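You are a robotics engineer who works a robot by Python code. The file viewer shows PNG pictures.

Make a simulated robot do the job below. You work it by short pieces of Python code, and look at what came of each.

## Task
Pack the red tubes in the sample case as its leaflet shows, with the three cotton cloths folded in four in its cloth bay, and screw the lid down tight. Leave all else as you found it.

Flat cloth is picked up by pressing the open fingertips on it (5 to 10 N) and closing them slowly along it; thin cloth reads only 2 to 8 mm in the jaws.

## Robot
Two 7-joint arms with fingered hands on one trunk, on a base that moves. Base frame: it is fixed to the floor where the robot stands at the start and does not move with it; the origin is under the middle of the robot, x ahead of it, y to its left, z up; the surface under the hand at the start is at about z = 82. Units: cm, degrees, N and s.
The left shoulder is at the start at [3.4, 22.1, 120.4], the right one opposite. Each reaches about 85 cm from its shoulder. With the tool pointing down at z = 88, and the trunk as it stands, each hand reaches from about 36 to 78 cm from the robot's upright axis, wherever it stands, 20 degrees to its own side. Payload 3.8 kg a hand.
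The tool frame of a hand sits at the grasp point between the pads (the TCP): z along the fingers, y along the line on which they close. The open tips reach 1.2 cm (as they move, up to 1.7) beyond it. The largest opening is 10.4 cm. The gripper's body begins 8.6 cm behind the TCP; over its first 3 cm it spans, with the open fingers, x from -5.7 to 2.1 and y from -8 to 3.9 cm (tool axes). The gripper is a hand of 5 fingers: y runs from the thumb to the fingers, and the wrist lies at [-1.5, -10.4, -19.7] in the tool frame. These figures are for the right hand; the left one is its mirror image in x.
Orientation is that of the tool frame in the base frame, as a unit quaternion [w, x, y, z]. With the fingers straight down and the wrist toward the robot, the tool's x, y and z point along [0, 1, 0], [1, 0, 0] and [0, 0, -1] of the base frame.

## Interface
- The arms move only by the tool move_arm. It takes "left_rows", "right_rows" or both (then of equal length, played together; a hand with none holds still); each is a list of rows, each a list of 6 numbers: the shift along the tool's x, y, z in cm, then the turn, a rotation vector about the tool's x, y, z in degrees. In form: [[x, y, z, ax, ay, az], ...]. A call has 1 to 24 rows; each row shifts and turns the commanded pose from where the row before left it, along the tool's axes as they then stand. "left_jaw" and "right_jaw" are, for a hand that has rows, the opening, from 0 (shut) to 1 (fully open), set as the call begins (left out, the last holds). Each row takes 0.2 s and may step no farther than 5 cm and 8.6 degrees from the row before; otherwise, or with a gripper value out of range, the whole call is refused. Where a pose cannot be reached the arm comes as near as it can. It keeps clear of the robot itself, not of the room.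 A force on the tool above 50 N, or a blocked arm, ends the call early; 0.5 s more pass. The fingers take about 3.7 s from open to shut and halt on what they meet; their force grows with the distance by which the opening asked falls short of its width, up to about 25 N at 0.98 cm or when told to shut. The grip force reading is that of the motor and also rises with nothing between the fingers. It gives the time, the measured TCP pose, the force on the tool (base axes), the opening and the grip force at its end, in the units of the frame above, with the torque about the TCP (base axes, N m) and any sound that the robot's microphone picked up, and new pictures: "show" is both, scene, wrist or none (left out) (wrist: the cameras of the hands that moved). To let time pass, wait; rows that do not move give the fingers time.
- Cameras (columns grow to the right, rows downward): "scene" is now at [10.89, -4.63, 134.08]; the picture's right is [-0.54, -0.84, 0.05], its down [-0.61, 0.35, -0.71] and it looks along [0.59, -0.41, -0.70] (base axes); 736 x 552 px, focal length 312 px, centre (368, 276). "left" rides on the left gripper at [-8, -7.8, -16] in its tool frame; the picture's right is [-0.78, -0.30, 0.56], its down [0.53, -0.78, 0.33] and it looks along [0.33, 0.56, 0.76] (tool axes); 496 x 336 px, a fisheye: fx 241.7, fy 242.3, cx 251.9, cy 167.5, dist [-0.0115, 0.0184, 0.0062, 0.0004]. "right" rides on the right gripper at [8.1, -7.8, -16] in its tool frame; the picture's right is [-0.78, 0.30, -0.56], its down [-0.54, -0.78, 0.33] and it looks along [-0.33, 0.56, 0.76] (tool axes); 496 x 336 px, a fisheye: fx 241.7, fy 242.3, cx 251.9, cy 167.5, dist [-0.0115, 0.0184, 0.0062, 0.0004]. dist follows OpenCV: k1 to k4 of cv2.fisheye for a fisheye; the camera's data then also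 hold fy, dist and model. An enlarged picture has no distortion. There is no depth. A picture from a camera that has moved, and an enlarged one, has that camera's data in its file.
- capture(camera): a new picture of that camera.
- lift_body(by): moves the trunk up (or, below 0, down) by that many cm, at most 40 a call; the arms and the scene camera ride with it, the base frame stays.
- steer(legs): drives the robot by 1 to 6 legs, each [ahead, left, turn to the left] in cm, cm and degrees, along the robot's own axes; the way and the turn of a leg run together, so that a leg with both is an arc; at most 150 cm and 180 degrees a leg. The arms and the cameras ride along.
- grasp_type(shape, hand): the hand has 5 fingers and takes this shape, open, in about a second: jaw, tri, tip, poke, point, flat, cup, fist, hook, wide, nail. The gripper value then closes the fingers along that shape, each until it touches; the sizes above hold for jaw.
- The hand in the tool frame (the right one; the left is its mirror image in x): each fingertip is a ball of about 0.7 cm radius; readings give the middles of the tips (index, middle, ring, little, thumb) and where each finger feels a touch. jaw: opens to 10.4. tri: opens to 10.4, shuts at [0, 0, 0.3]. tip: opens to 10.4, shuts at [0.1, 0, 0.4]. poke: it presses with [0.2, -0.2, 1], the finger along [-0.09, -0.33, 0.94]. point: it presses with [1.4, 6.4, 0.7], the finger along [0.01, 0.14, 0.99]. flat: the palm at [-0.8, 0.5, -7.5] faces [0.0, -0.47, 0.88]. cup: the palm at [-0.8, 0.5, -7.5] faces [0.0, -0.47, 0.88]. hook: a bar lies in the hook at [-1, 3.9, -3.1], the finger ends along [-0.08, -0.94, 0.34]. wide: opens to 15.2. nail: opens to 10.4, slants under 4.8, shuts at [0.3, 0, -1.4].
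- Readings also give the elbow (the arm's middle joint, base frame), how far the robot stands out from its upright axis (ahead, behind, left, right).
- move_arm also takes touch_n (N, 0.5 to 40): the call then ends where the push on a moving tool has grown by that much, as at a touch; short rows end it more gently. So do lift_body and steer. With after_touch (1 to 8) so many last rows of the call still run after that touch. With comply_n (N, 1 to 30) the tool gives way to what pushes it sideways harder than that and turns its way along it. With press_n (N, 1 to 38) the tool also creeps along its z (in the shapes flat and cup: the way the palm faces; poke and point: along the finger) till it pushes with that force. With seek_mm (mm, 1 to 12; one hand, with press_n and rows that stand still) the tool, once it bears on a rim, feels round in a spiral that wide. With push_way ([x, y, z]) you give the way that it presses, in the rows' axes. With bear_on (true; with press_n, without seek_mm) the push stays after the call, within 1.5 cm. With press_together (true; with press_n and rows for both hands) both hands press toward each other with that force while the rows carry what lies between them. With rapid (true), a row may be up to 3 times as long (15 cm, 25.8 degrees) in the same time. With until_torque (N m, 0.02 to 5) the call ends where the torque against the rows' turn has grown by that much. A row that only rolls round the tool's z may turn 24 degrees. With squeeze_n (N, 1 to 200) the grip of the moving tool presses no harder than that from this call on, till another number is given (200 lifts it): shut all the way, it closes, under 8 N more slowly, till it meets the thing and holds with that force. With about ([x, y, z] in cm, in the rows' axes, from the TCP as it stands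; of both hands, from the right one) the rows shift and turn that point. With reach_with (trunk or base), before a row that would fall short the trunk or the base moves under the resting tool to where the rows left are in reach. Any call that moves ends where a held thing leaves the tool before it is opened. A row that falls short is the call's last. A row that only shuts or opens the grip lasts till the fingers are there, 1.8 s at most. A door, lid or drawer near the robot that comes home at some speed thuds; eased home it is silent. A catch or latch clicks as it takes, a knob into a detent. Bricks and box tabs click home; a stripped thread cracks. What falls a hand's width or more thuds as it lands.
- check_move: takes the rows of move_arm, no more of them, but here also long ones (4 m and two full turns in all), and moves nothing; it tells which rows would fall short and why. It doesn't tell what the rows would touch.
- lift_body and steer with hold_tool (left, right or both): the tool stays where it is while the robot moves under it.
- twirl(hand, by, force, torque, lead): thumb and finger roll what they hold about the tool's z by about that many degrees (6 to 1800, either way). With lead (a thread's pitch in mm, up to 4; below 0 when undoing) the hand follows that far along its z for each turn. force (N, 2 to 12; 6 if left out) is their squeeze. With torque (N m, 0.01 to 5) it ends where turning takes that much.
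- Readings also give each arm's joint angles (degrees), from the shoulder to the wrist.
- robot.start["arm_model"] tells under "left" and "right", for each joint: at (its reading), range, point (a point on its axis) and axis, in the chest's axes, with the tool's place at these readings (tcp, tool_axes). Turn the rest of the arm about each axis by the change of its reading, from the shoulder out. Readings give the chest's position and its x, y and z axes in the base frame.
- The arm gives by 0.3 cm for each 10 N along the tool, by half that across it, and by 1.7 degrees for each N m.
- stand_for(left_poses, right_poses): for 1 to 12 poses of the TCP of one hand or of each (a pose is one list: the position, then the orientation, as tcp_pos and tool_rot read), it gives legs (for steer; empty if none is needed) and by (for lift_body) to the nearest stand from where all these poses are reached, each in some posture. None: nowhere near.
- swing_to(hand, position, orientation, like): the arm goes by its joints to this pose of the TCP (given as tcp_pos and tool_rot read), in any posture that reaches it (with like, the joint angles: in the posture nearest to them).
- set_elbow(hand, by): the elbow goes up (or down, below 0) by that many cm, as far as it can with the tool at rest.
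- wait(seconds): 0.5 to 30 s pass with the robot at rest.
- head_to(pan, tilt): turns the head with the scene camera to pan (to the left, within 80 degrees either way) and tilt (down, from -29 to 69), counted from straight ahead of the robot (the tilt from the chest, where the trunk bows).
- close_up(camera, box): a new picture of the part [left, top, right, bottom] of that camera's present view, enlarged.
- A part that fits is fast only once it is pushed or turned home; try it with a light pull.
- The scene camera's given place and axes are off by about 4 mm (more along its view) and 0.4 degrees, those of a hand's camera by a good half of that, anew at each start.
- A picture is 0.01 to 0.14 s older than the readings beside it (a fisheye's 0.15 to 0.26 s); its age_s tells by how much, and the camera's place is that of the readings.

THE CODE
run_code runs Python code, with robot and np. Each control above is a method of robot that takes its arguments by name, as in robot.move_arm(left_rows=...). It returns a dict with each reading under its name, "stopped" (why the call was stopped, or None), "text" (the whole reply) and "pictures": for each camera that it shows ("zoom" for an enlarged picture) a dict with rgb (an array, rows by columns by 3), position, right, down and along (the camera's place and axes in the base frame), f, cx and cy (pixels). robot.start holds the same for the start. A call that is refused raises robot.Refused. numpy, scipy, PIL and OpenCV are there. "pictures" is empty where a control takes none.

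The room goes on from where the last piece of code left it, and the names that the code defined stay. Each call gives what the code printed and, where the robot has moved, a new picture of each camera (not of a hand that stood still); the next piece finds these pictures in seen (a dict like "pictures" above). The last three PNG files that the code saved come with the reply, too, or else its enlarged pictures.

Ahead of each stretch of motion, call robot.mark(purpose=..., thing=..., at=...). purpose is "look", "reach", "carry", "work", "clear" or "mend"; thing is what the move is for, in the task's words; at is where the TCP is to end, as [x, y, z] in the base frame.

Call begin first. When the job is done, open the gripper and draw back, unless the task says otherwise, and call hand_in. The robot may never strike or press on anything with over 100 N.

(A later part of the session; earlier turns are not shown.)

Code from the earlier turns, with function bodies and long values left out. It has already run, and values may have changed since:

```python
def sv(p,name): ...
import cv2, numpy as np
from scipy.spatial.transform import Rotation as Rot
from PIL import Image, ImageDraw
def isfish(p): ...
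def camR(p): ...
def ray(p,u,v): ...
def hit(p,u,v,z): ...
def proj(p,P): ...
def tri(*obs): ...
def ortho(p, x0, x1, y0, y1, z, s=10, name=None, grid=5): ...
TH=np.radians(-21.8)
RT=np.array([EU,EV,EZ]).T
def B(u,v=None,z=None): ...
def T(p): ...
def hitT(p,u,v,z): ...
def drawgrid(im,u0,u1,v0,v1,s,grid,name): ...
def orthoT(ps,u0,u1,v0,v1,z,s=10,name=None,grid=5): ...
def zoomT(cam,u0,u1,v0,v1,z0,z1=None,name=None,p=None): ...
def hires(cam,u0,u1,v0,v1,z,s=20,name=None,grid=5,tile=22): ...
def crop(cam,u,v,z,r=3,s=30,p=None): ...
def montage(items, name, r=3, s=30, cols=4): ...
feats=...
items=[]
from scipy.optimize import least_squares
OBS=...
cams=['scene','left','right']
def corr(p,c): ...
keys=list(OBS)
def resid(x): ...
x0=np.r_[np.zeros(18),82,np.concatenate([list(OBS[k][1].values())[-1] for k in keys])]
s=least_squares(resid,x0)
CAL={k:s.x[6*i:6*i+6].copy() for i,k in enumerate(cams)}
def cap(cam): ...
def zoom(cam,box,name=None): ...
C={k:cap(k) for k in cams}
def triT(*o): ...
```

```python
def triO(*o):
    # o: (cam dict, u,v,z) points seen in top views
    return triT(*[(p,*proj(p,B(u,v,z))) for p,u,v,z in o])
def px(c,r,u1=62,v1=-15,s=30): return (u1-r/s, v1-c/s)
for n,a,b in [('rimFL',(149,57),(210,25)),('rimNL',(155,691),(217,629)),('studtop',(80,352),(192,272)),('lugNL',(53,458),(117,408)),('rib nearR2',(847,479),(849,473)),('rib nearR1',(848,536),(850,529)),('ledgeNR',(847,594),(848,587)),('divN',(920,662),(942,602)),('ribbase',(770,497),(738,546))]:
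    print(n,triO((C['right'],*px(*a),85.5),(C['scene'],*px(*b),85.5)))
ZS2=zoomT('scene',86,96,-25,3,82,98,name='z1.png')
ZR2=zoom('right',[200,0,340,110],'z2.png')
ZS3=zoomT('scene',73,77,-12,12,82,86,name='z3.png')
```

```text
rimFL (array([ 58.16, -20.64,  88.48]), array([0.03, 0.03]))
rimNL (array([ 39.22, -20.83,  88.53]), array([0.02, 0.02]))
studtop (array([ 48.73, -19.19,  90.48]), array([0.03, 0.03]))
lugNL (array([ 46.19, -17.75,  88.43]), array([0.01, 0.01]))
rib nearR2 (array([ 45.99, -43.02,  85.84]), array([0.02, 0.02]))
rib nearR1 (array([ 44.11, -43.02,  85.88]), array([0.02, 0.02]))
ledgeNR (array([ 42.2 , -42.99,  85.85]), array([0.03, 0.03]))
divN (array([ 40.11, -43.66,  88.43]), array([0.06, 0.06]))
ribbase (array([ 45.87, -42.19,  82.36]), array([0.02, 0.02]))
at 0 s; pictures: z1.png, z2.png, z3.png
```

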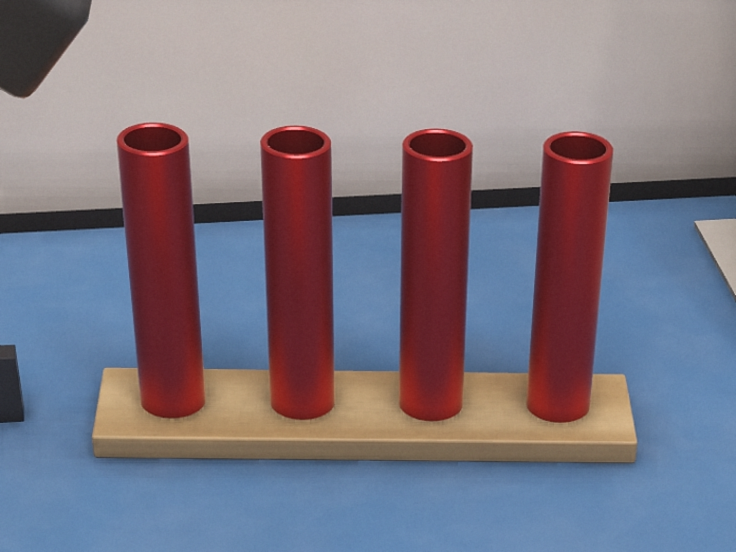

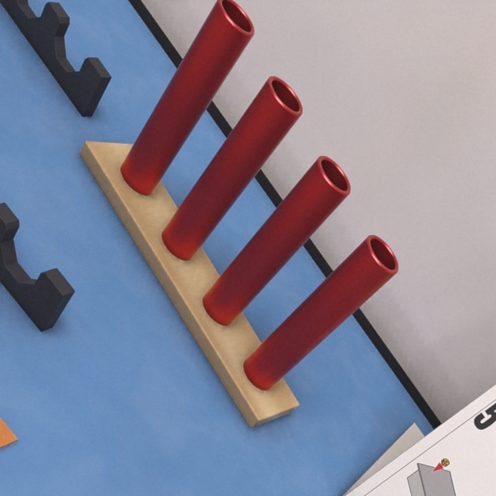

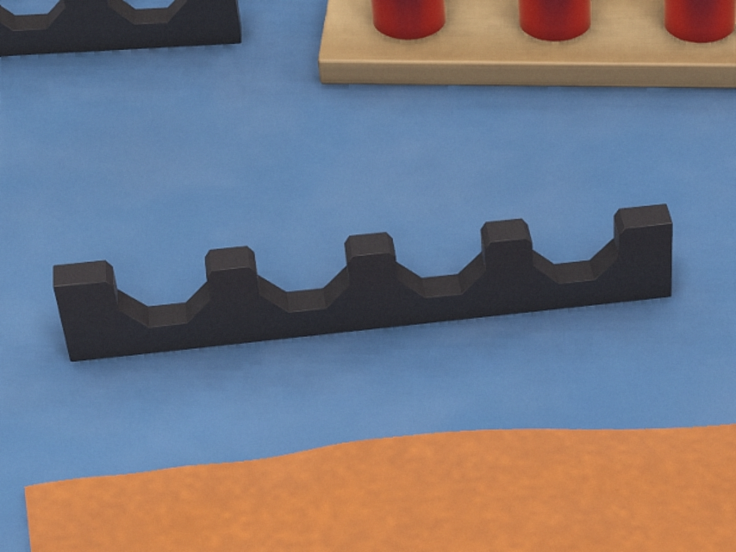

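```python
for a,b in zip([(153,139),(296,141),(438,144),(578,147)],[(236,15),(286,95),(334,175),(383,254)]):
    print(triT((ZS2,*a),(ZR2,*b)))
print('rack',triT((ZS2,636,445),(ZR2,259,421)),triT((ZS2,627,375),(ZR2,299,405)),triT((ZS2,93,436),(ZR2,87,142)))
print('diam',np.linalg.norm(hit(ZS2,118,139,96.2)-hit(ZS2,188,139,96.2)), np.linalg.norm(hit(ZS2,125,139,96.2)-hit(ZS2,181,139,96.2)))
print('tube front base',[hitT(ZS2,*a,83.2) for a in [(173,418),(302,419),(432,420),(559,422)]])
a=hitT(ZS3,71,361,82.03); b=hitT(ZS3,671,296,82.03); print(a,b,np.linalg.norm(a-b))
def hitV(p,u,v,a,b,off=0):
    n=np.cross(b-a,[0,0,1]); n/=np.linalg.norm(n); o=T(p['position']); d=T(ray(p,u,v))
    t=((a+off*n)-o)@n/(d@n); return o+t*d
e=(b-a)/np.linalg.norm(b-a)
for q in [(54,286),(106,283),(113,289),(116,306),(149,327),(187,322),(209,293),(207,275),(211,269),(248,266),(254,272),(351,256),(389,253),(672,224),(620,230)]:
    P=hitV(ZS3,*q,a,b); print(q,round((P-a)@e,2),round(P[2]-82.03,2))
zt=hitV(ZS3,54,286,a,b)[2]
print('top',hitT(ZS3,54,286,zt),hitT(ZS3,53,266,zt),hitT(ZS3,672,224,zt),hitT(ZS3,667,204,zt))
hires('left',70,100,-13,30,85.5,s=24,name='o1.png',grid=1,tile=16)
hires('scene',70,100,-13,30,85.5,s=24,name='o2.png',grid=1,tile=16);
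```

```text
(array([92.41, -2.32, 95.92]), array([0.02, 0.02]))
(array([91.71, -8.25, 95.92]), array([0.01, 0.01]))
(array([ 90.86, -14.16,  95.9 ]), array([0.04, 0.04]))
(array([ 90.13, -20.08,  95.88]), array([0.02, 0.02]))
rack (array([ 86.88, -23.12,  82.92]), array([0.02, 0.02])) (array([ 92.14, -23.9 ,  83.32]), array([0.03, 0.03])) (array([90.24,  1.47, 83.06]), array([0.02, 0.02]))
diam 2.8796732929448368 2.3037362840340547
tube front base [array([91.12, -2.2 , 83.2 ]), array([90.36, -8.05, 83.2 ]), array([ 89.58, -14.  ,  83.2 ]), array([ 88.74, -19.85,  83.2 ])]
[73.97 10.78 82.03] [ 74.81 -10.5   82.03] 21.295565236013967
(54, 286) 0.01 3.34
(106, 283) 1.7 3.24
(113, 289) 1.89 2.95
(116, 306) 1.87 2.21
(149, 327) 2.82 1.14
(187, 322) 4.11 1.18
(209, 293) 5.01 2.35
(207, 275) 5.05 3.14
(211, 269) 5.21 3.38
(248, 266) 6.45 3.34
(254, 272) 6.62 3.06
(351, 256) 9.96 3.32
(389, 253) 11.27 3.28
(672, 224) 21.29 3.29
(620, 230) 19.41 3.26
top [73.97 10.77 85.37] [75.08 10.85 85.37] [ 74.75 -10.48  85.37] [ 75.94 -10.48  85.37]
at 0 s; pictures: o1.png, o2.png
```

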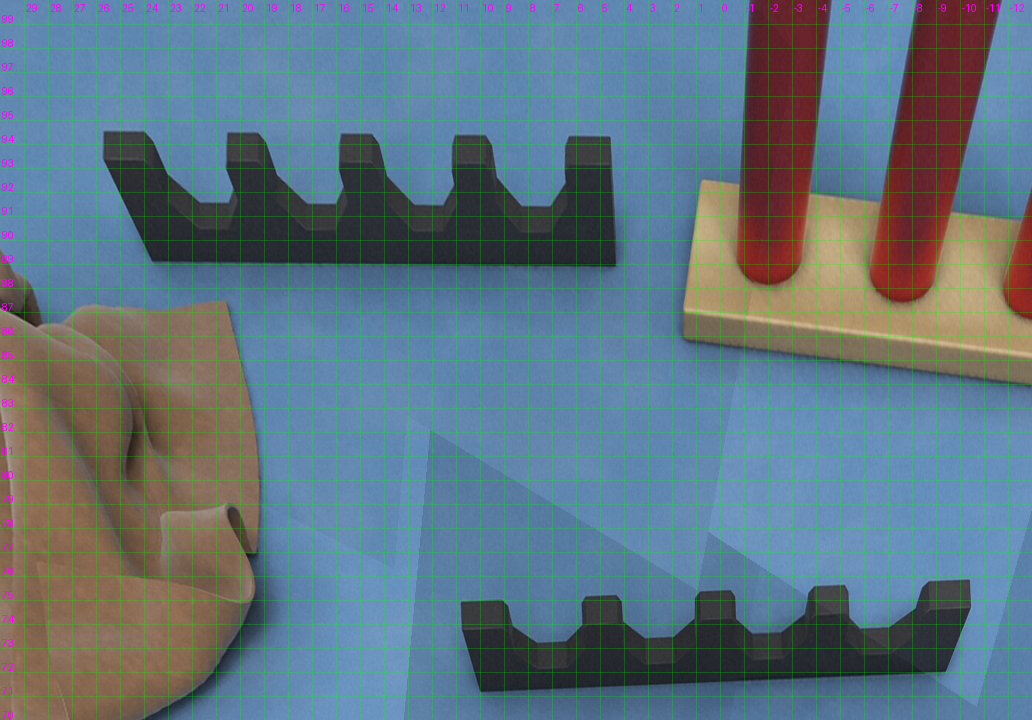

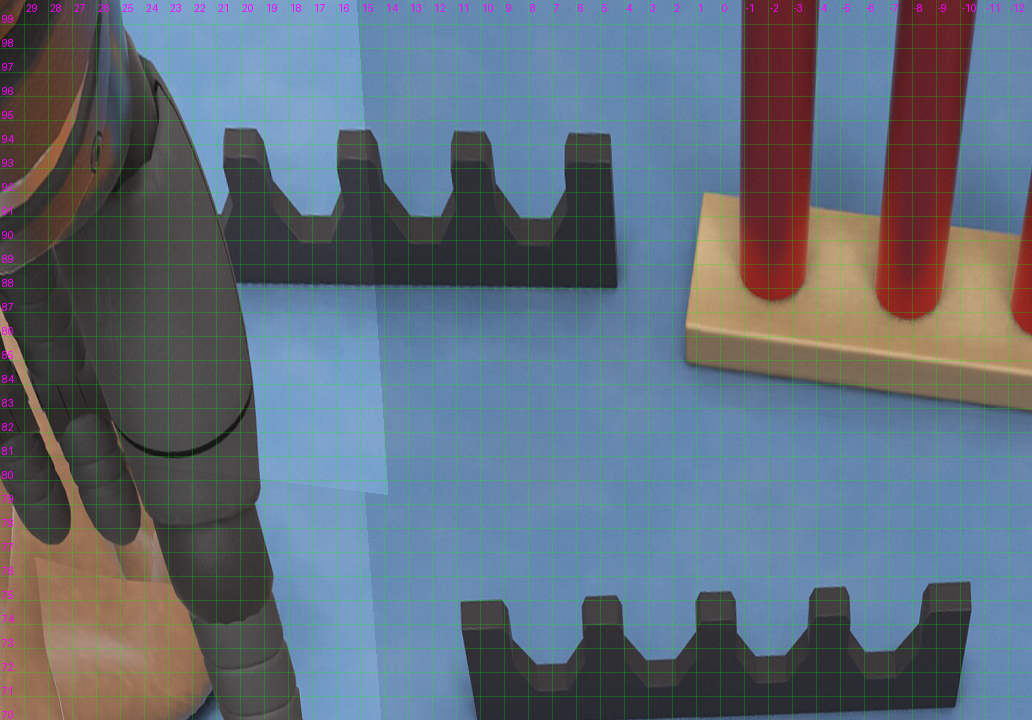

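```python
def Rz(a): return Rot.from_euler('z',a,degrees=True).as_matrix()
def Rx(a): return Rot.from_euler('x',a,degrees=True).as_matrix()
def Ry(a): return Rot.from_euler('y',a,degrees=True).as_matrix()
D0=np.array([[0,1,0],[1,0,0],[0,0,-1.]]).T
def down(yaw=0,tx=0,ty=0): return Rz(yaw)@D0@Rx(tx)@Ry(ty)   # in table axes
def side(az,pitch=0): # right hand, tool x up, tool z at azimuth az (left positive), pitched down
    z=np.array([1,0,0.]); x=np.array([0,0,1.]); y=np.cross(z,x)
    return Rz(az)@Ry(pitch)@np.array([x,y,z]).T
def quat(R):
    q=Rot.from_matrix(R).as_quat(); return [float(q[3]),*map(float,q[:3])]
def q2R(q): return Rot.from_quat([q[1],q[2],q[3],q[0]]).as_matrix()
def pose(p,R): return [*map(float,B(p)),*quat(RT@R)]
AM=robot.start['arm_model']
def fk(h,q,full=False):
    m=AM[h]; R=np.eye(3); t=np.zeros(3); pts=[]; axs=[]
    for i in range(7):
        a=np.array(m['axis'][i]); a=a/np.linalg.norm(a); p=np.array(m['point'][i])
        pts.append(R@p+t); axs.append(R@a)
        Ri=Rot.from_rotvec(a*np.radians(q[i]-m['at'][i])).as_matrix()
        t=R@(p-Ri@p)+t; R=R@Ri
    P=R@np.array(m['tcp'])+t; Rt=R@np.array(m['tool_axes']).T
    return (P,Rt,np.array(pts),np.array(axs)) if full else (P,Rt)
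st=robot.start
Rc=np.array(st['chest axes']).T; pc=np.array(st['chest position'])
for h in ('left','right'):
    P,R=fk(h,st[h+'_joint angles']); print(Rc@P+pc, st[h+'_tcp_pos'])
c1=pose([74.9,0.15,84.3],down(2.2)); c2=pose([93.9,15.3,84.3],down(-0.5))
s1=pose([44.9,-32.2,84.8],down(.5)); s2=pose([53,-32.2,84.8],down(.5))
tb=[pose([92.4,-2.3,91],side(30)),pose([90.1,-20.1,91],side(30))]
tp=[pose([49,-25,85.5],down(90)),pose([49,-39.3,85.5],down(90))]
for n,kw in [('R all',dict(right_poses=[c1,c2,s1,s2]+tb+tp)),('R combs',dict(right_poses=[c1,c2,s1,s2])),('R tubes',dict(right_poses=tb+tp)),('L c2',dict(left_poses=[c2,s2],right_poses=[c1,s1]+tb+tp))]:
    r=robot.stand_for(**kw); print(n,r['text'])
```

```text
[ 49.11  -6.3  104.67] [49.12, -6.33, 104.63]
[ 36.17 -47.85  98.58] [36.21, -47.87, 98.54]
R all legs: [[22.5, 0.0, 0.0], [0.0, 0.0, 15.0]]
by: -10.0
R combs legs: [[22.5, 0.0, 0.0], [0.0, 0.0, 15.0]]
by: -10.0
R tubes legs: [[7.5, 0.0, 0.0]]
by: -20.0
L c2 legs: None
by: None
at 0 s; pictures: scene
```

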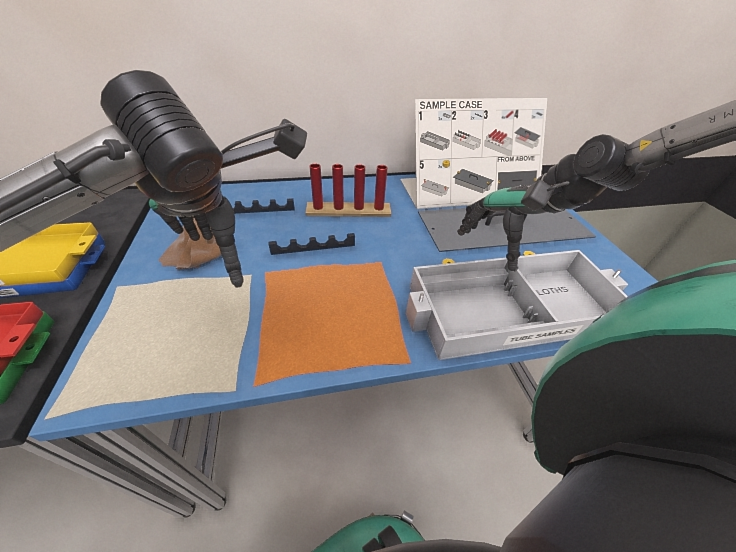

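```python
import time
def fkf(h,q):
    m=AMN[h]; R=np.eye(3); t=np.zeros(3); pts=np.zeros((7,3)); axs=np.zeros((7,3))
    for i in range(7):
        a=m['axis'][i]; p=m['point'][i]; K=m['K'][i]
        pts[i]=R@p+t; axs[i]=R@a; th=np.radians(q[i]-m['at'][i])
        Ri=np.eye(3)+np.sin(th)*K+(1-np.cos(th))*m['K2'][i]
        t=R@(p-Ri@p)+t; R=R@Ri
    return R@m['tcp']+t,R@m['Rt'],pts,axs
AMN={}
for h in ('left','right'):
    m=AM[h]; ax=np.array(m['axis']); ax/=np.linalg.norm(ax,axis=1)[:,None]
    K=[np.array([[0,-a[2],a[1]],[a[2],0,-a[0]],[-a[1],a[0],0]]) for a in ax]
    u_,s_,vt_=np.linalg.svd(np.array(m['tool_axes']).T)
    AMN[h]=dict(axis=ax,point=np.array(m['point']),K=K,K2=[k@k for k in K],at=np.array(m['at']),tcp=np.array(m['tcp']),Rt=u_@vt_,lo=np.array(m['range'])[:,0],hi=np.array(m['range'])[:,1])
def logR(R):
    c=np.clip((np.trace(R)-1)/2,-1,1); th=np.arccos(c)
    if th>3.0: return Rot.from_matrix(R).as_rotvec()
    w=np.array([R[2,1]-R[1,2],R[0,2]-R[2,0],R[1,0]-R[0,1]])/2
    return w*(th/np.sin(th) if th>1e-6 else 1)
def ik(h,P,R,q0,it=40,ns=0.3):
    m=AMN[h]; q=np.array(q0,float); mid=(m['lo']+m['hi'])/2; half=(m['hi']-m['lo'])/2
    for k in range(it):
        p,r,pts,axs=fkf(h,q); e=np.r_[P-p,20*logR(R@r.T)]
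        J=np.vstack([np.cross(axs,p-pts).T,20*axs.T])
        Ji=J.T@np.linalg.inv(J@J.T+1.0*np.eye(6))
        n=np.linalg.norm(e); dq=Ji@(e*min(1,10/(n+1e-9)))
        if k<it-6:
            g=-((q-mid)/half)**5*ns; N=np.eye(7)-np.linalg.pinv(J)@J; dq+=N@g
        q=np.clip(q+np.degrees(dq),m['lo'],m['hi'])
    p,r,pts,axs=fkf(h,q); err=np.linalg.norm(np.r_[P-p,20*logR(R@r.T)])
    return q,err,pts
def chest(u,v,hd,dz=0,pitch=4.86,fx=-0.4):
    Rb=Rz(hd); return np.array([u,v,120.7+dz])+Rb@np.array([fx,0,0]),Rb@Ry(pitch)
def margin(h,q): return np.minimum(q-AMN[h]['lo'],AMN[h]['hi']-q)
QS={'right':[st['right_joint angles'],[40,60,-40,100,0,0,60],[30,30,20,90,-40,60,0],[60,30,60,100,-45,90,-60],[40,40,40,90,60,-60,90]],'left':[st['left_joint angles'],[15,137,48,122,30,-10,-150],[40,60,40,100,0,0,-60],[30,30,-20,90,40,-60,0]]}
def best(h,ch,p,R,verbose=False):
    pc,Rc=ch; P=Rc.T@(np.array(p)-pc); Rr=Rc.T@R; res=[]
    for q0 in QS[h]:
        q,e,pts=ik(h,P,Rr,q0)
        if e<0.3: res.append((margin(h,q).min(),q,Rc@pts[3]+pc,Rc@pts[5]+pc))
    res.sort(key=lambda a:-a[0])
    if verbose:
        for r in res: print('  ',round(r[0]),r[1].round(),'elb',r[2].round(),'wr',r[3].round())
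    return res[0] if res else None
PP={'c1':([74.9,0.15,84.3],down(2.2)),'c2':([93.9,15.3,84.3],down(-0.5)),'s1':([44.9,-32.2,84.8],down(.5)),'s2':([53,-32.2,84.8],down(.5)),'t1':([92.4,-2.3,91],side(30)),'t4':([90.1,-20.1,91],side(30)),'p1':([49,-25,85.5],down(90)),'p4':([49,-39.3,85.5],down(90))}
t0=time.time()
for stand in [(20,8,37,-10),(20,8,10,-10),(20,0,10,-10),(18,5,21.8,-15)]:
    print(stand)
    for k,(p,R) in PP.items():
        print(k); best('right',chest(*stand),p,R,True)
print(time.time()-t0)
```

```text
[70. -3. 90.]
   13 [ 10. -10.  37. 111. -23. -19. 101.] elb [38. -2. 82.] wr [70. -3. 90.]
   8 [ 14. -15.  41. 111. -11. -17.  83.] elb [38.  1. 82.] wr [70. -3. 90.]
t4
   30 [ -7.   7.  53. 111.  24. -19.  80.] elb [ 36. -14.  82.] wr [ 68. -21.  90.]
   28 [ -4.   5.  54. 111.  30. -20.  72.] elb [ 37. -13.  82.] wr [ 68. -21.  90.]
   26 [ -2.   3.  56. 111.  32. -21.  67.] elb [ 37. -12.  81.] wr [ 68. -21.  90.]
   22 [   2.    1.   59.  111. -142.   24. -123.] elb [ 38. -10.  81.] wr [ 68. -21.  90.]
p1
   14 [134.  33.  91. 130.  59.  86. -24.] elb [ 61. -11. 125.] wr [ 50. -35. 105.]
   6 [-58.   6.  86. 130. -73. 109.  93.] elb [ 20. -28.  97.] wr [ 50. -35. 105.]
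   5 [ -56.    6.   86.  130.  106. -110.  -87.] elb [ 20. -27.  96.] wr [ 50. -35. 105.]
p4
   19 [136.  56.  81.  99.  56.  96. -21.] elb [ 60. -22. 120.] wr [ 50. -50. 105.]
   10 [  15.  137. -114.   99.   17.   74.    7.] elb [ 46. -28. 129.] wr [ 50. -50. 105.]
   9 [  17.  138. -114.   99.   16.   74.    9.] elb [ 45. -28. 129.] wr [ 50. -50. 105.]
   0 [-63.  18.  91.  99. -74. 115.  73.] elb [ 23. -32. 100.] wr [ 50. -50. 105.]
   0 [ -63.   18.   91.   99.  106. -115. -107.] elb [ 23. -32. 100.] wr [ 50. -50. 105.]
(20, 8, 10, -10)
c1
   31 [ 69.  52. -71. 113.  41. -79.  67.] elb [ 49. -31. 102.] wr [ 65.  -2. 104.]
   31 [ 55.  47. -55. 113.  35. -84.  60.] elb [ 48. -30.  98.] wr [ 65.  -2. 104.]
   30 [  83.   54.  -87.  113. -134.   73. -107.] elb [ 50. -31. 106.] wr [ 65.  -2. 104.]
   21 [ 36.  31. -30. 113.  19. -94.  42.] elb [ 45. -24.  90.] wr [ 65.  -2. 104.]
   7 [-53. 140.  41. 113.  59. -50.  93.] elb [ 51. -27. 121.] wr [ 65.  -2. 104.]
c2
   9 [ 83. -13. -29.  11.   5. -56.  35.] elb [ 54.  -0. 107.] wr [ 83.  14. 104.]
   9 [ 87. -10. -70.  11.  45. -55.  39.] elb [ 54.  -0. 107.] wr [ 83.  14. 104.]
   9 [ 85. -11. -55.  11.  31. -56.  38.] elb [ 54.  -0. 107.] wr [ 83.  14. 104.]
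   9 [  89.  -10.  -97.   11. -109.   53. -140.] elb [ 54.  -0. 107.] wr [ 83.  14. 104.]
s1
s2
   3 [ 31. 143. -73. 141.  16.  -5.  95.] elb [ 22. -34. 130.] wr [ 43. -34. 105.]
   3 [ 31. 143. -73. 141.  16.  -5.  95.] elb [ 22. -34. 130.] wr [ 43. -34. 105.]
   3 [-34.  20.  61. 141.  57. -85.  -6.] elb [ 14. -28.  89.] wr [ 43. -34. 105.]
   3 [-33.  20.  61. 141.  57. -85.  -7.] elb [ 14. -28.  89.] wr [ 43. -34. 105.]
t1
   15 [ 22.  -8.   4.  88. -51. -20. 130.] elb [38. -7. 84.] wr [70. -3. 90.]
   12 [ 23. -11.   6.  88. -50. -18. 126.] elb [38. -6. 84.] wr [70. -3. 90.]
   10 [ 23. -13.   9.  88. -48. -17. 121.] elb [38. -5. 84.] wr [70. -3. 90.]
   0 [ 25. -23.  18.  88. -31. -11.  93.] elb [37. -1. 86.] wr [70. -3. 90.]
t4
   39 [ 13.  16.  12.  95. -10. -18. 113.] elb [ 36. -20.  83.] wr [ 68. -21.  90.]
   29 [ 16.   6.  19.  95.   9. -18.  83.] elb [ 36. -16.  82.] wr [ 68. -21.  90.]
   28 [ 16.   5.  20.  95.  11. -18.  81.] elb [ 36. -15.  82.] wr [ 68. -21.  90.]
   27 [ 16.   4.  21.  95.  14. -18.  76.] elb [ 36. -15.  82.] wr [ 68. -21.  90.]
   12 [  20.   -5.   29.   95. -152.   21. -128.] elb [ 37. -10.  83.] wr [ 68. -21.  90.]
p1
   16 [ 48. 126. -70. 128. -37.  57.  80.] elb [ 22. -40. 122.] wr [ 50. -35. 105.]
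   16 [130.  -3. 119. 128.  68.  86.  -7.] elb [ 52. -10. 126.] wr [ 50. -35. 105.]
   16 [ 53. 125. -73. 128. -40.  59.  83.] elb [ 22. -40. 121.] wr [ 50. -35. 105.]
   16 [-43.  46.  57. 128. -75.  98. 107.] elb [ 19. -38.  97.] wr [ 50. -35. 105.]
   16 [-41.  45.  57. 128. 104. -99. -72.] elb [ 19. -37.  96.] wr [ 50. -35. 105.]
p4
   25 [128.  22. 112. 102.  56.  90.  -6.] elb [ 52. -23. 124.] wr [ 50. -50. 105.]
   24 [ 49. 123. -77. 102. -33.  74.  61.] elb [ 23. -40. 121.] wr [ 50. -50. 105.]
   22 [ 37. 125. -72. 102. -25.  71.  56.] elb [ 25. -39. 123.] wr [ 50. -50. 105.]
   7 [-48.  51.  67. 102. -73. 108.  86.] elb [ 20. -39. 100.] wr [ 50. -50. 105.]
   6 [ -45.   51.   66.  102.  106. -109.  -94.] elb [ 20. -39.  99.] wr [ 50. -50. 105.]
(20, 0, 10, -10)
c1
   33 [  93.   39.  -98.  105. -131.   74.  -97.] elb [ 54. -33. 109.] wr [ 65.  -2. 104.]
   32 [ 74.  38. -76. 105.  39. -83.  73.] elb [ 53. -33. 102.] wr [ 65.  -2. 104.]
   27 [ 63.  35. -64. 105.  32. -88.  66.] elb [ 52. -32.  98.] wr [ 65.  -2. 104.]
   18 [ 37.  13. -31. 105.   5. -97.  39.] elb [ 46. -23.  87.] wr [ 65.  -2. 104.]
c2
s1
s2
t1
   16 [ 26.  -7. -10.  81. -69. -31. 152.] elb [ 40. -15.  85.] wr [70. -3. 90.]
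   16 [ 26.  -7.  -9.  81. -69. -31. 152.] elb [ 40. -15.  85.] wr [70. -3. 90.]
t4
   26 [ 15.   3.   9.  97. -24. -20. 113.] elb [ 36. -21.  82.] wr [ 68. -21.  90.]
   20 [ 16.  -3.  13.  97. -15. -18.  98.] elb [ 36. -19.  82.] wr [ 68. -21.  90.]
   19 [ 17.  -4.  14.  97. -14. -18.  97.] elb [ 36. -19.  82.] wr [ 68. -21.  90.]
   17 [ 17.  -6.  16.  97.  -8. -17.  88.] elb [ 36. -17.  83.] wr [ 68. -21.  90.]
   3 [  23.  -19.   29.   97. -161.   19. -134.] elb [ 37. -11.  85.] wr [ 68. -21.  90.]
p1
   5 [-37.  47.  46. 139.  99. -92. -60.] elb [ 21. -45.  95.] wr [ 50. -35. 105.]
   5 [ 45. 121. -63. 139. -44.  48.  96.] elb [ 25. -48. 121.] wr [ 50. -35. 105.]
   5 [ 46. 121. -63. 139. -44.  48.  96.] elb [ 25. -48. 121.] wr [ 50. -35. 105.]
   5 [-39.  48.  48. 139. -80.  90. 120.] elb [ 21. -46.  96.] wr [ 50. -35. 105.]
p4
   26 [128.   8. 115. 118.  62.  88.  -8.] elb [ 53. -24. 125.] wr [ 50. -50. 105.]
   21 [ 53. 126. -76. 118. -37.  66.  73.] elb [ 21. -48. 121.] wr [ 50. -50. 105.]
   20 [ 45. 127. -72. 118. -32.  63.  69.] elb [ 23. -47. 123.] wr [ 50. -50. 105.]
   12 [-46.  47.  63. 118. -73. 103.  98.] elb [ 19. -46.  98.] wr [ 50. -50. 105.]
   11 [ -44.   46.   62.  118.  106. -104.  -82.] elb [ 19. -46.  97.] wr [ 50. -50. 105.]
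(18, 5, 21.8, -15)
c1
   26 [  82.   65.  -78.  118. -130.   81. -107.] elb [ 52. -32. 103.] wr [ 65.  -2. 104.]
   26 [ 63.  62. -56. 118.  45. -87.  68.] elb [ 52. -32.  98.] wr [ 65.  -2. 104.]
   26 [ 72.  64. -67. 118.  48. -84.  71.] elb [ 52. -32. 101.] wr [ 65.  -2. 104.]
   18 [-39. 129.  34. 118.  66. -56.  90.] elb [ 52. -29. 118.] wr [ 65.  -2. 104.]
   17 [ 40.  47. -28. 118.  31. -98.  54.] elb [ 50. -28.  90.] wr [ 65.  -2. 104.]
c2
   34 [ 88.  12. -71.  36.  45. -68.  48.] elb [ 58.  -7. 103.] wr [ 83.  14. 104.]
   34 [  96.   13.  -98.   36. -112.   62. -127.] elb [ 58.  -7. 106.] wr [ 83.  14. 104.]
   33 [ 83.  10. -55.  36.  31. -71.  44.] elb [ 57.  -6. 101.] wr [ 83.  14. 104.]
   25 [ 76.   2. -24.  36.   3. -74.  35.] elb [56. -3. 99.] wr [ 83.  14. 104.]
s1
s2
t1
   23 [ 21.  -0.   8.  99. -44. -32. 126.] elb [ 40. -10.  78.] wr [70. -3. 90.]
   20 [ 22.  -3.  10.  99. -43. -30. 123.] elb [40. -9. 78.] wr [70. -3. 90.]
   19 [ 22.  -4.  11.  99. -43. -30. 122.] elb [40. -9. 78.] wr [70. -3. 90.]
   13 [ 23. -10.  15.  99. -40. -26. 113.] elb [39. -6. 79.] wr [70. -3. 90.]
t4
   30 [ 13.   7.  30. 106.   4. -27.  88.] elb [ 38. -17.  77.] wr [ 68. -21.  90.]
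   30 [ 13.   7.  30. 106.   5. -27.  87.] elb [ 38. -16.  77.] wr [ 68. -21.  90.]
   27 [ 15.   4.  33. 106.   9. -27.  79.] elb [ 38. -14.  77.] wr [ 68. -21.  90.]
   4 [  23.   -7.   42.  106. -160.   30. -125.] elb [39. -8. 78.] wr [ 68. -21.  90.]
p1
   10 [134.  -1. 105. 134.  62.  91.  -7.] elb [ 52.  -8. 123.] wr [ 50. -35. 105.]
   10 [-49.  36.  76. 134. -69. 104. 115.] elb [ 21. -39.  92.] wr [ 50. -35. 105.]
   10 [ -46.   35.   75.  134.  110. -105.  -65.] elb [ 21. -38.  91.] wr [ 50. -35. 105.]
   5 [ 72. 142. -81. 134. -42.  68.  91.] elb [ 19. -40. 114.] wr [ 50. -35. 105.]
   4 [ 66. 143. -79. 134. -38.  66.  87.] elb [ 20. -40. 116.] wr [ 50. -35. 105.]
p4
   22 [137.  26.  97. 108.  51.  93.  -8.] elb [ 53. -21. 122.] wr [ 50. -50. 105.]
   6 [ 59. 141. -84. 108. -32.  79.  64.] elb [ 22. -40. 118.] wr [ 50. -50. 105.]
   5 [ 46. 142. -82. 108. -21.  74.  55.] elb [ 25. -38. 122.] wr [ 50. -50. 105.]
   1 [-55.  39.  85. 108. -68. 114.  93.] elb [ 21. -40.  95.] wr [ 50. -50. 105.]
   0 [ -53.   39.   84.  108.  111. -115.  -87.] elb [ 21. -40.  94.] wr [ 50. -50. 105.]
1.1162855625152588
at 0 s; pictures: none, as the robot has not moved
```

```python
ZA=zoom('left',[150,120,496,336],'z1.png')
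ZB=zoom('right',[0,60,300,336],'z2.png')
ZC=zoom('scene',[0,330,736,552],'z3.png')
for z in (ZA,ZB,ZC): print(z['f'],z['cx'],z['cy'])
```

```text
184.3 100.5 100.5
169.7 363.8 131.8
311.6 368.0 276.0
at 0 s; pictures: z1.png, z2.png, z3.png
```

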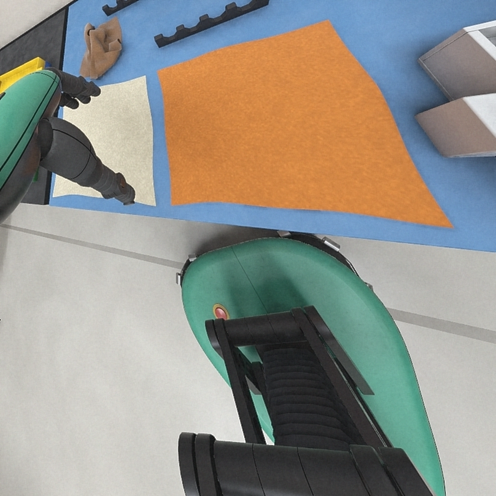

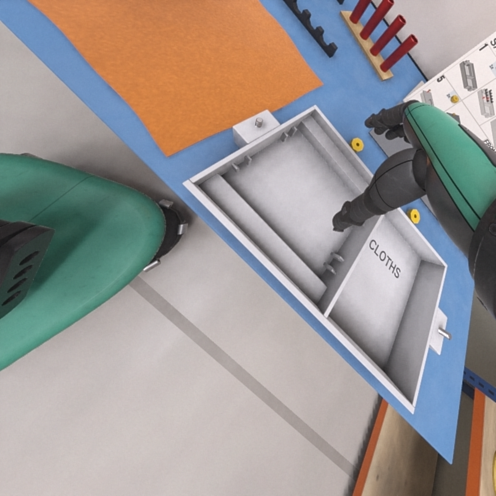

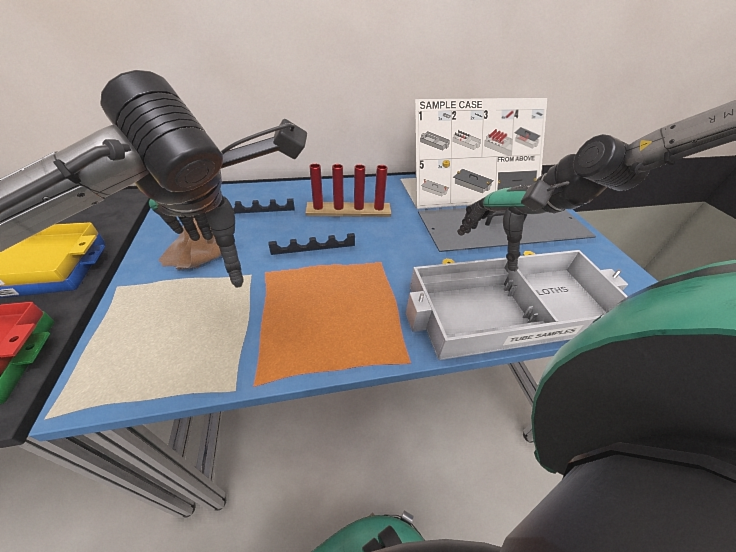

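```python
print('wheel R',tri((ZB,186,222),(ZC,412,516)))
print('wheel R floor',hit(ZB,186,222,8),hit(ZB,148,270,8),hit(ZB,163,200,8))
print('legs',hitT(ZC,190,516,0),hitT(ZC,220,510,0),hitT(ZC,530,438,0),hitT(ZC,515,368,0))
print('shelf right',hitT(ZB,384,402,0),hitT(ZB,345,490,0),hitT(ZB,384,402,20))
print('table corner',hitT(ZB,452,463,82))
for z in (30,40,50,60,70,80,90): print(z,hit(ZA,258,318,z),hit(ZA,280,445,z))
zoom('scene',[0,390,260,552],'z1.png'); zoom('scene',[440,330,620,470],'z2.png');
```

```text
wheel R (array([ 16.31, -27.85,  18.07]), array([1.48, 1.48]))
wheel R floor [ 16.52 -25.95   8.  ] [  0.45 -26.21   8.  ] [ 20.96 -14.28   8.  ]
legs [39.66 49.92  0.  ] [39.61 40.37  0.  ] [ 42.51 -79.13   0.  ] [ 72.7  -89.34   0.  ]
shelf right [  28.59 -159.68    0.  ] [   0.8  -153.48    0.  ] [  30.84 -136.4    20.  ]
table corner [ 38.51 -82.99  82.  ]
30 [ 6.58  2.69 30.  ] [-15.2   13.27  30.  ]
40 [10.38  0.82 40.  ] [-9.01 10.23 40.  ]
50 [14.19 -1.06 50.  ] [-2.81  7.19 50.  ]
60 [18.   -2.94 60.  ] [ 3.39  4.15 60.  ]
70 [21.8  -4.82 70.  ] [ 9.59  1.11 70.  ]
80 [25.61 -6.69 80.  ] [15.79 -1.93 80.  ]
90 [29.41 -8.57 90.  ] [21.98 -4.97 90.  ]
at 0 s; pictures: z1.png, z2.png
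```

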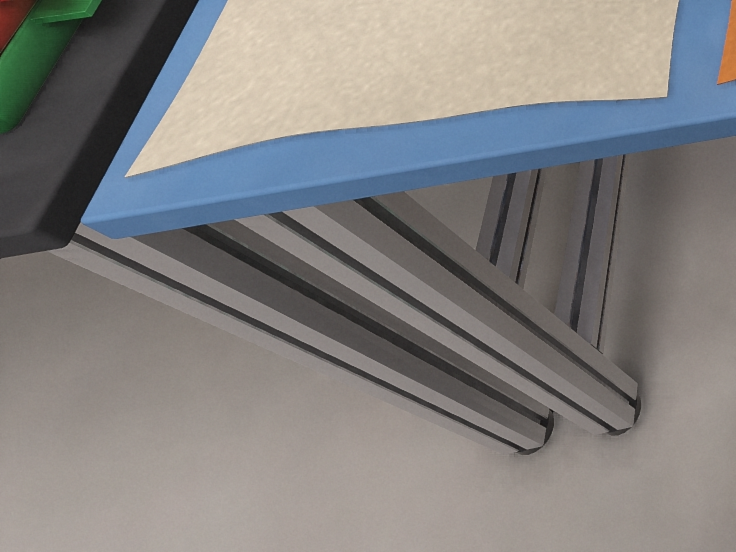

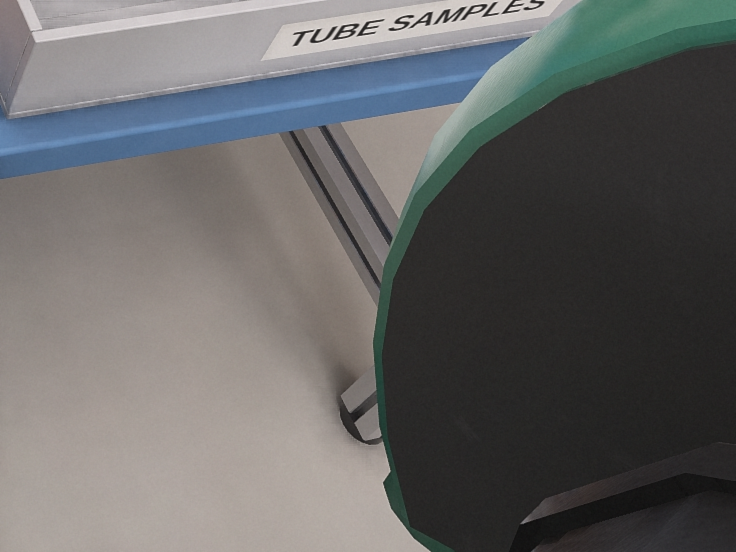

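```python
MW=np.diag([1,-1,1.]); MX=np.diag([-1,1,1.])
def mir(R): return MW@R@MX
def tubepick(az,al): return mir(side(-az,al))           # left hand; az = azimuth of tool z (left +)
def tubeplace(al,roll=0,yaw=0.5): return Rz(yaw)@Rx(roll)@mir(Ry(-al)@down(90))
def track(h,ch,poses,q0,n=8):
    pc,Rc=ch; q=np.array(q0,float); p0,R0,_,_=fkf(h,q); out=[]
    for p,R in poses:
        P=Rc.T@(np.array(p,float)-pc); Rr=Rc.T@R; w=logR(Rr@R0.T); mm=1e9; me=0; ez=1e9
        for k in range(1,n+1):
            q,e,pts=ik(h,p0+(P-p0)*k/n,Rot.from_rotvec(w*k/n).as_matrix()@R0,q,it=12,ns=0.15)
            mm=min(mm,margin(h,q).min()); me=max(me,e); ez=min(ez,(Rc@pts[3]+pc)[2])
        out.append((mm,me,ez,q.copy(),Rc@pts[3]+pc,Rc@pts[5]+pc)); p0,R0=P,Rr
    return out
def seqL(al,az):
    return [('c1',[74.9,0.15,84.3],down(2.2)),('s2',[53,-32.2,84.8],down(.5)),('c2',[93.9,15.3,84.3],down(-0.5)),('s1',[44.9,-32.2,84.8],down(.5)),
     ('t1',[92.4,-2.3,89.5],tubepick(az,al)),('p4',[49,-39.3,86],tubeplace(al,-15)),('t4',[90.1,-20.1,89.5],tubepick(az,al)),('p1',[49,-25,86],tubeplace(al,15))]
print(tubepick(0,40).round(2)); print(tubeplace(40).round(2))
for stand in [(16,-3,-25,0),(16,-8,-30,0),(18,-8,-25,0),(16,-10,-35,-5)]:
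    print(stand); sq=seqL(35,-20)
    for (n,_,_),o in zip(sq,track('left',chest(*stand),[(p,R) for _,p,R in sq],st['left_joint angles'])):
        print(' ',n,round(o[0]),round(o[1],1),round(o[2]),o[3].round(),o[4].round(),o[5].round())
```

```text
[[-0.64  0.    0.77]
 [ 0.    1.    0.  ]
 [-0.77  0.   -0.64]]
[[ 0.77  0.01  0.64]
 [ 0.01 -1.    0.01]
 [ 0.64  0.   -0.77]]
(16, -3, -25, 0)
  c1 20 0.0 113 [ 68.  60. -85. 107.  33. -70.  87.] [ 53.  31. 113.] [ 64.   1. 104.]
  s2 15 0.0 107 [  68.   -2.  -89.   81.   28. -100.  107.] [ 50.   1. 107.] [ 43. -31. 105.]
  c2 18 0.0 108 [ 69.  55. -76.  57.  59. -44.  38.] [ 54.  28. 113.] [ 83.  17. 104.]
  s1 7 0.0 105 [  62.   -7.  -90.   86.   23. -108.  112.] [ 48.  -1. 105.] [ 34. -31. 105.]
  t1 7 0.0 101 [ 43.  26. -40.  72. -20. -75. 147.] [ 50.  18. 101.] [ 73.  -6. 100.]
  p4 29 0.0 97 [ 50.   6. -84.  94.  -8. -59.  27.] [ 48.   7. 100.] [ 39. -25. 100.]
  t4 12 0.0 95 [ 58. -11. -24.  31. -50. -69. 153.] [ 48.  -1. 106.] [ 71. -24. 100.]
  p1 18 0.0 94 [ 41.  13. -72. 112.   6. -90.  -4.] [46. 12. 97.] [ 39. -19. 105.]
(16, -8, -30, 0)
  c1 19 0.0 115 [ 64.  76. -85. 114.  33. -64.  88.] [ 51.  29. 116.] [ 64.   1. 104.]
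  s2 10 0.0 106 [  65.   13.  -87.   99.   26. -105.  111.] [ 54.   0. 106.] [ 43. -31. 105.]
  c2 15 0.0 107 [ 64.  68. -75.  62.  66. -39.  34.] [ 53.  26. 114.] [ 83.  17. 104.]
  s1 0 0.0 103 [  59.    6.  -88.  103.   21. -115.  116.] [ 51.  -2. 103.] [ 34. -31. 105.]
  t1 2 0.0 101 [ 34.  40. -34.  84. -14. -76. 149.] [ 51.  18. 101.] [ 73.  -6. 100.]
  p4 29 0.0 97 [ 42.  19. -78. 109. -12. -62.  25.] [49.  6. 98.] [ 39. -25. 100.]
  t4 21 0.0 93 [ 41.  -2. -13.  61. -52. -72. 139.] [46. -2. 99.] [ 71. -24. 100.]
  p1 17 0.0 93 [ 29.  24. -64. 126.   1. -92.  -7.] [46. 11. 96.] [ 39. -19. 105.]
(18, -8, -25, 0)
  c1 19 0.0 114 [ 65.  70. -85. 114.  32. -67.  87.] [ 52.  30. 114.] [ 64.   1. 104.]
  s2 10 0.0 106 [  65.    7.  -89.   96.   26. -105.  110.] [ 54.   0. 106.] [ 43. -31. 105.]
  c2 14 0.0 107 [ 66.  64. -77.  64.  62. -41.  37.] [ 54.  27. 114.] [ 83.  17. 104.]
  s1 0 0.0 103 [  58.   -0.  -90.  100.   20. -115.  115.] [ 50.  -2. 103.] [ 34. -31. 105.]
  t1 1 0.0 100 [ 35.  34. -36.  84. -18. -76. 146.] [ 50.  18. 100.] [ 73.  -6. 100.]
  p4 31 0.0 96 [ 42.  13. -82. 107. -13. -62.  24.] [49.  6. 98.] [ 39. -25. 100.]
  t4 17 0.0 93 [ 42.  -6. -19.  59. -52. -73. 140.] [47. -1. 99.] [ 71. -24. 100.]
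  p1 19 0.0 93 [ 32.  20. -70. 124.   1. -92.  -6.] [46. 11. 95.] [ 39. -19. 105.]
(16, -10, -35, -5)
  c1 14 0.0 111 [ 68.  92. -84. 123.  40. -64.  85.] [ 50.  29. 115.] [ 64.   1. 104.]
  s2 6 0.0 106 [  76.   23.  -91.  111.   39. -109.  119.] [ 58.  -2. 106.] [ 43. -31. 105.]
  c2 13 0.0 108 [ 70.  83. -81.  70.  73. -41.  33.] [ 53.  26. 113.] [ 83.  17. 104.]
  s1 0 0.4 104 [  76.   14.  -95.  115.   43. -115.  131.] [ 56.  -6. 106.] [ 34. -31. 105.]
  t1 2 0.0 106 [ 50.  66. -61.  96.   8. -81. 164.] [ 55.  21. 106.] [ 73.  -6. 100.]
  p4 16 0.0 97 [ 52.  29. -82. 122.  -6. -72.  32.] [55.  4. 97.] [ 39. -25. 100.]
  t4 21 0.0 90 [ 36.   7. -12.  79. -44. -80. 131.] [48. -2. 92.] [ 71. -24. 100.]
  p1 6 0.0 88 [  30.   30.  -58.  137.    5. -101.   -5.] [49.  9. 92.] [ 39. -19. 105.]
at 0 s; pictures: none, as the robot has not moved
```

```python
LAST={'r':robot.start}; CMD={}
def meas(h,r=None):
    r=r or LAST['r']; return T(r[h+'_tcp_pos']), RT.T@q2R(r[h+'_tool_rot'])
def upd(r,reset=()):
    d=dict(LAST['r']); d.update({k:v for k,v in r.items() if k!='pictures'}); LAST['r']=d
    for h in reset: CMD[h]=meas(h)
    return r
upd(robot.start,('left','right'))
def ang(Ra,Rb): return np.degrees(np.linalg.norm(logR(Ra.T@Rb)))
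def rep(h,r=None,extra=True):
    r=r or LAST['r']; p,R=meas(h,r)
    print(h,'t',r['time_s'],'p',p,'dcmd',p-CMD[h][0],round(ang(R,CMD[h][1]),2),'F',T(r[h+'_force']),'gap',r[h+'_finger_gap'],'gf',r[h+'_finger_force'],'stop',r.get('stopped'))
    if extra: print('   q',np.array(r[h+'_joint angles']).round(),'elb',T(r[h+'_elbow']).round())
def base():
    x,y,hd=LAST['r']['robot x, y, heading']; p=T([x,y,0]); return p[0],p[1],hd-np.degrees(TH)
def chestnow():
    r=LAST['r']; return T(r['chest position']), RT.T@np.array(r['chest axes']).T
def leg(frm,to):
    th=np.radians(to[2]-frm[2]); d=Rz(-frm[2])[:2,:2]@(np.array(to[:2])-np.array(frm[:2]))
    if abs(th)>1e-3:
        A=np.array([[np.sin(th),-(1-np.cos(th))],[1-np.cos(th),np.sin(th)]])/th; d=np.linalg.solve(A,d)
    return [float(d[0]),float(d[1]),float(np.degrees(th))]
def drive(*stands,**kw):
    cur=base(); legs=[]
    for s_ in stands: legs.append(leg(cur,s_)); cur=s_
    r=upd(robot.steer(legs=legs,**kw),('left','right')); print('base',np.round(base(),2),'stop',r['stopped']); return r
def mark(purpose,thing,p): robot.mark(purpose=purpose,thing=thing,at=[round(float(a),1) for a in B(p)])
def dense(start,wps,blend=4):
    P=[np.array(start[0],float)]+[np.array(w[0],float) for w in wps]; Rs=[start[1]]
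    for w in wps: Rs.append(w[1] if len(w)>1 and w[1] is not None else Rs[-1])
    n=len(P)-1
    L=[max(np.linalg.norm(P[i+1]-P[i]),ang(Rs[i],Rs[i+1])*0.55,1e-4) for i in range(n)]; S=np.r_[0,np.cumsum(L)]
    def lin(s):
        i=min(n-1,max(0,np.searchsorted(S,s,side='right')-1)); f=(s-S[i])/L[i]
        return P[i]+(P[i+1]-P[i])*f, Rs[i]@Rot.from_rotvec(logR(Rs[i].T@Rs[i+1])*f).as_matrix()
    def sl(A,Bm,f): return A@Rot.from_rotvec(logR(A.T@Bm)*f).as_matrix()
    def at(s):
        for i in range(1,n):
            b=min(blend,L[i-1]*.5,L[i]*.5)
            if abs(s-S[i])<b:
                t=(s-S[i]+b)/(2*b); a0=lin(S[i]-b); a1=lin(S[i]+b)
                return (1-t)**2*a0[0]+2*t*(1-t)*P[i]+t*t*a1[0], sl(sl(a0[1],Rs[i],t),sl(Rs[i],a1[1],t),t)
        return lin(s)
    return at,S[-1]
def prof(n,ease=True):
    if not ease or n<4: return np.arange(1,n+1)/n
    w=np.ones(n); w[0]=.5; w[-1]=.35; w[-2]=.75
    return np.cumsum(w)/w.sum()
def nrows(L,step,ease=True):
    n=max(1,int(np.ceil(L/step)))
    return n+2 if ease and n>=2 else n
def torows(start,poses):
    p,R=start; rows=[]
    for P,Rn in poses:
        rows.append([*map(float,R.T@(P-p)),*map(float,np.degrees(logR(R.T@Rn)))]); p,R=P,Rn
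    return rows
def plan(wl=None,wr=None,step=4.2,blend=4,ease=True,n=None):
    D={h:dense(CMD[h],w,blend) for h,w in (('left',wl),('right',wr)) if w}
    n=n or max(nrows(L,step,ease) for at,L in D.values())
    return {h:[at(L*f) for f in prof(n,ease)] for h,(at,L) in D.items()}
def run(PO,jl=None,jr=None,hold=0,quiet=False,**kw):
    PO={h:list(v)+[v[-1]]*hold for h,v in PO.items()}
    n=len(next(iter(PO.values()))); k=int(np.ceil(n/24)); idx=np.linspace(0,n,k+1).round().astype(int)
    for a,b in zip(idx[:-1],idx[1:]):
        args=dict(kw)
        for h,v in PO.items(): args[h+'_rows']=torows(CMD[h],v[a:b])
        if a==0:
            if jl is not None: args['left_jaw']=float(jl)
            if jr is not None: args['right_jaw']=float(jr)
        r=upd(robot.move_arm(**args)); bad=False
        for h,v in PO.items():
            CMD[h]=v[b-1]; p,R=meas(h)
            if r['stopped'] or 'press_n' in kw or 'comply_n' in kw or np.linalg.norm(p-CMD[h][0])>1.0 or ang(R,CMD[h][1])>4:
                if not(r['stopped'] or 'press_n' in kw or 'comply_n' in kw): print('!! off',h,p-CMD[h][0],ang(R,CMD[h][1])); bad=True
                CMD[h]=(p,R)
        if r['stopped'] or bad:
            print('TEXT:',[l for l in r['text'].split('\n') if not l.startswith(('left_','right_','chest','trunk','robot','stands','head','time'))]); break
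    if not quiet:
        for h in PO: rep(h)
    return r
def go(wl=None,wr=None,step=4.2,blend=4,ease=True,n=None,**kw): return run(plan(wl,wr,step,blend,ease,n),**kw)
def chk(wl=None,wr=None):
    a={}
    for h,w in (('left',wl),('right',wr)):
        if w:
            ps=[]; R=CMD[h][1]
            for x in w:
                R=x[1] if len(x)>1 and x[1] is not None else R; ps.append((np.array(x[0],float),R))
            a[h+'_rows']=torows(CMD[h],ps)
    print(robot.check_move(**a)['text'])
def head(pan,tilt): return upd(robot.head_to(pan=pan,tilt=tilt))
def shape(h,s):
    r=upd(robot.grasp_type(shape=s,hand=h)); print(h,s,r[h+'_fingertips'],r[h+'_finger_gap']); return r
mark('reach','comb (tube holder)',[74.9,0.15,84.3])
r=drive((16,-3,-25)); print(r['text'])
r=head(5,44)
```

```text
base [ 15.97  -2.8  -24.3 ] stop None
time_s: 2.6
left_tcp_pos: [43.44, -48.29, 104.68]
left_tool_rot: [-0.002, 0.928, 0.374, -0.001]
left_force: [0.3, -0.5, -0.2]
left_moment: [0.06, 0.02, 0.0]
left_finger_gap: 10.38
left_finger_force: 0.0
left_shape: jaw
left_fingertips: [[-0.65, 5.84, 0.23], [1.09, 5.9, 0.41], [2.78, 5.98, 0.02], [4.26, 5.62, -1.97], [0.03, -5.87, 0.22]]
left_joint angles: [85.0, 14.0, -73.7, 99.7, 45.8, -98.1, 75.5]
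left_elbow: [55.18, -13.4, 116.21]
right_tcp_pos: [4.63, -67.9, 98.6]
right_tool_rot: [-0.003, 0.928, 0.372, -0.001]
right_force: [-0.2, -0.1, 0.3]
right_moment: [0.02, -0.01, 0.01]
right_finger_gap: 10.38
right_finger_force: 0.1
right_shape: jaw
right_fingertips: [[0.58, 5.8, 0.28], [-1.07, 5.85, 0.41], [-2.83, 5.88, -0.02], [-4.35, 5.67, -1.9], [-0.05, -5.94, 0.2]]
right_joint angles: [15.2, 136.8, -47.7, 122.1, -30.1, 10.1, 149.6]
right_elbow: [-16.29, -40.4, 140.19]
trunk travel left (down, up): [-27.9, 17.8]
robot x, y, heading: [13.79, -8.53, -46.1]
stands out: [57.0, 34.0, 36.0, 54.0]
chest position: [13.47, -8.21, 120.69]
chest axes: [[0.693, -0.716, -0.0841], [0.7185, 0.6955, -0.0004], [0.0588, -0.0601, 0.9965]]
head pan, tilt: [-32.5, 40.2]
at 4 s; pictures: scene, right, left
```

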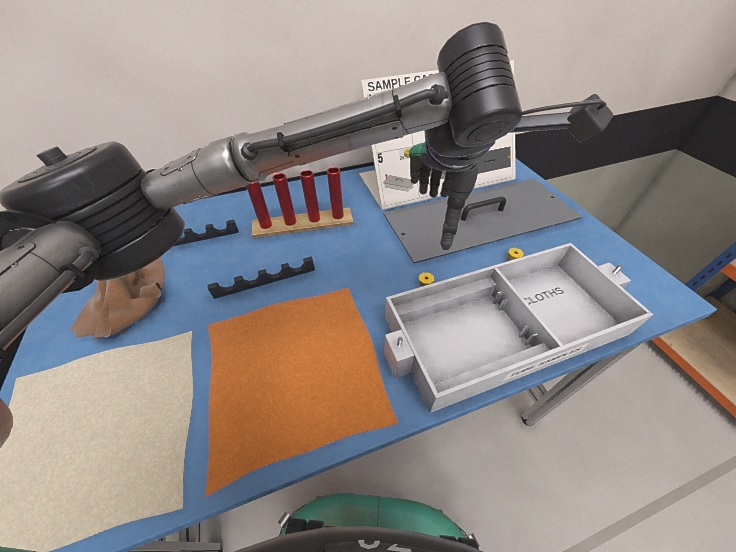

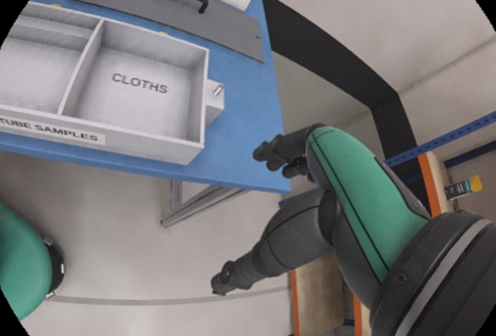

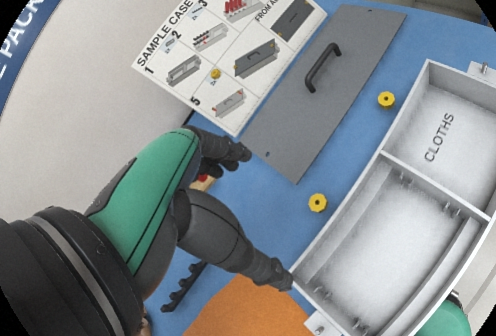

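```python
C={k:cap(k) for k in cams}
PL1=hires('left',36,62,-48,-15,85.85,s=30,name='o1.png',grid=1,tile=14)
PS1=hires('scene',36,62,-48,-15,85.85,s=30,name='o2.png',grid=1,tile=14)
PL2=hires('left',58,92,-82,-28,82.5,s=20,name='o3.png',grid=2,tile=18)
PS2=hires('scene',58,92,-82,-28,82.5,s=20,name=None,grid=2,tile=18)
PR2=hires('right',36,64,-72,-42,88.5,s=20,name=None,grid=2,tile=16)
PL3=hires('left',36,64,-72,-42,88.5,s=20,name=None,grid=2,tile=16)
PS3=hires('scene',36,64,-72,-42,88.5,s=20,name=None,grid=2,tile=16)
PSB=hires('scene',68,98,17,42,82.3,s=30,name=None,grid=2,tile=16)
C1=dict(C)
```

```text
at 4 s; pictures: o1.png, o2.png, o3.png
```

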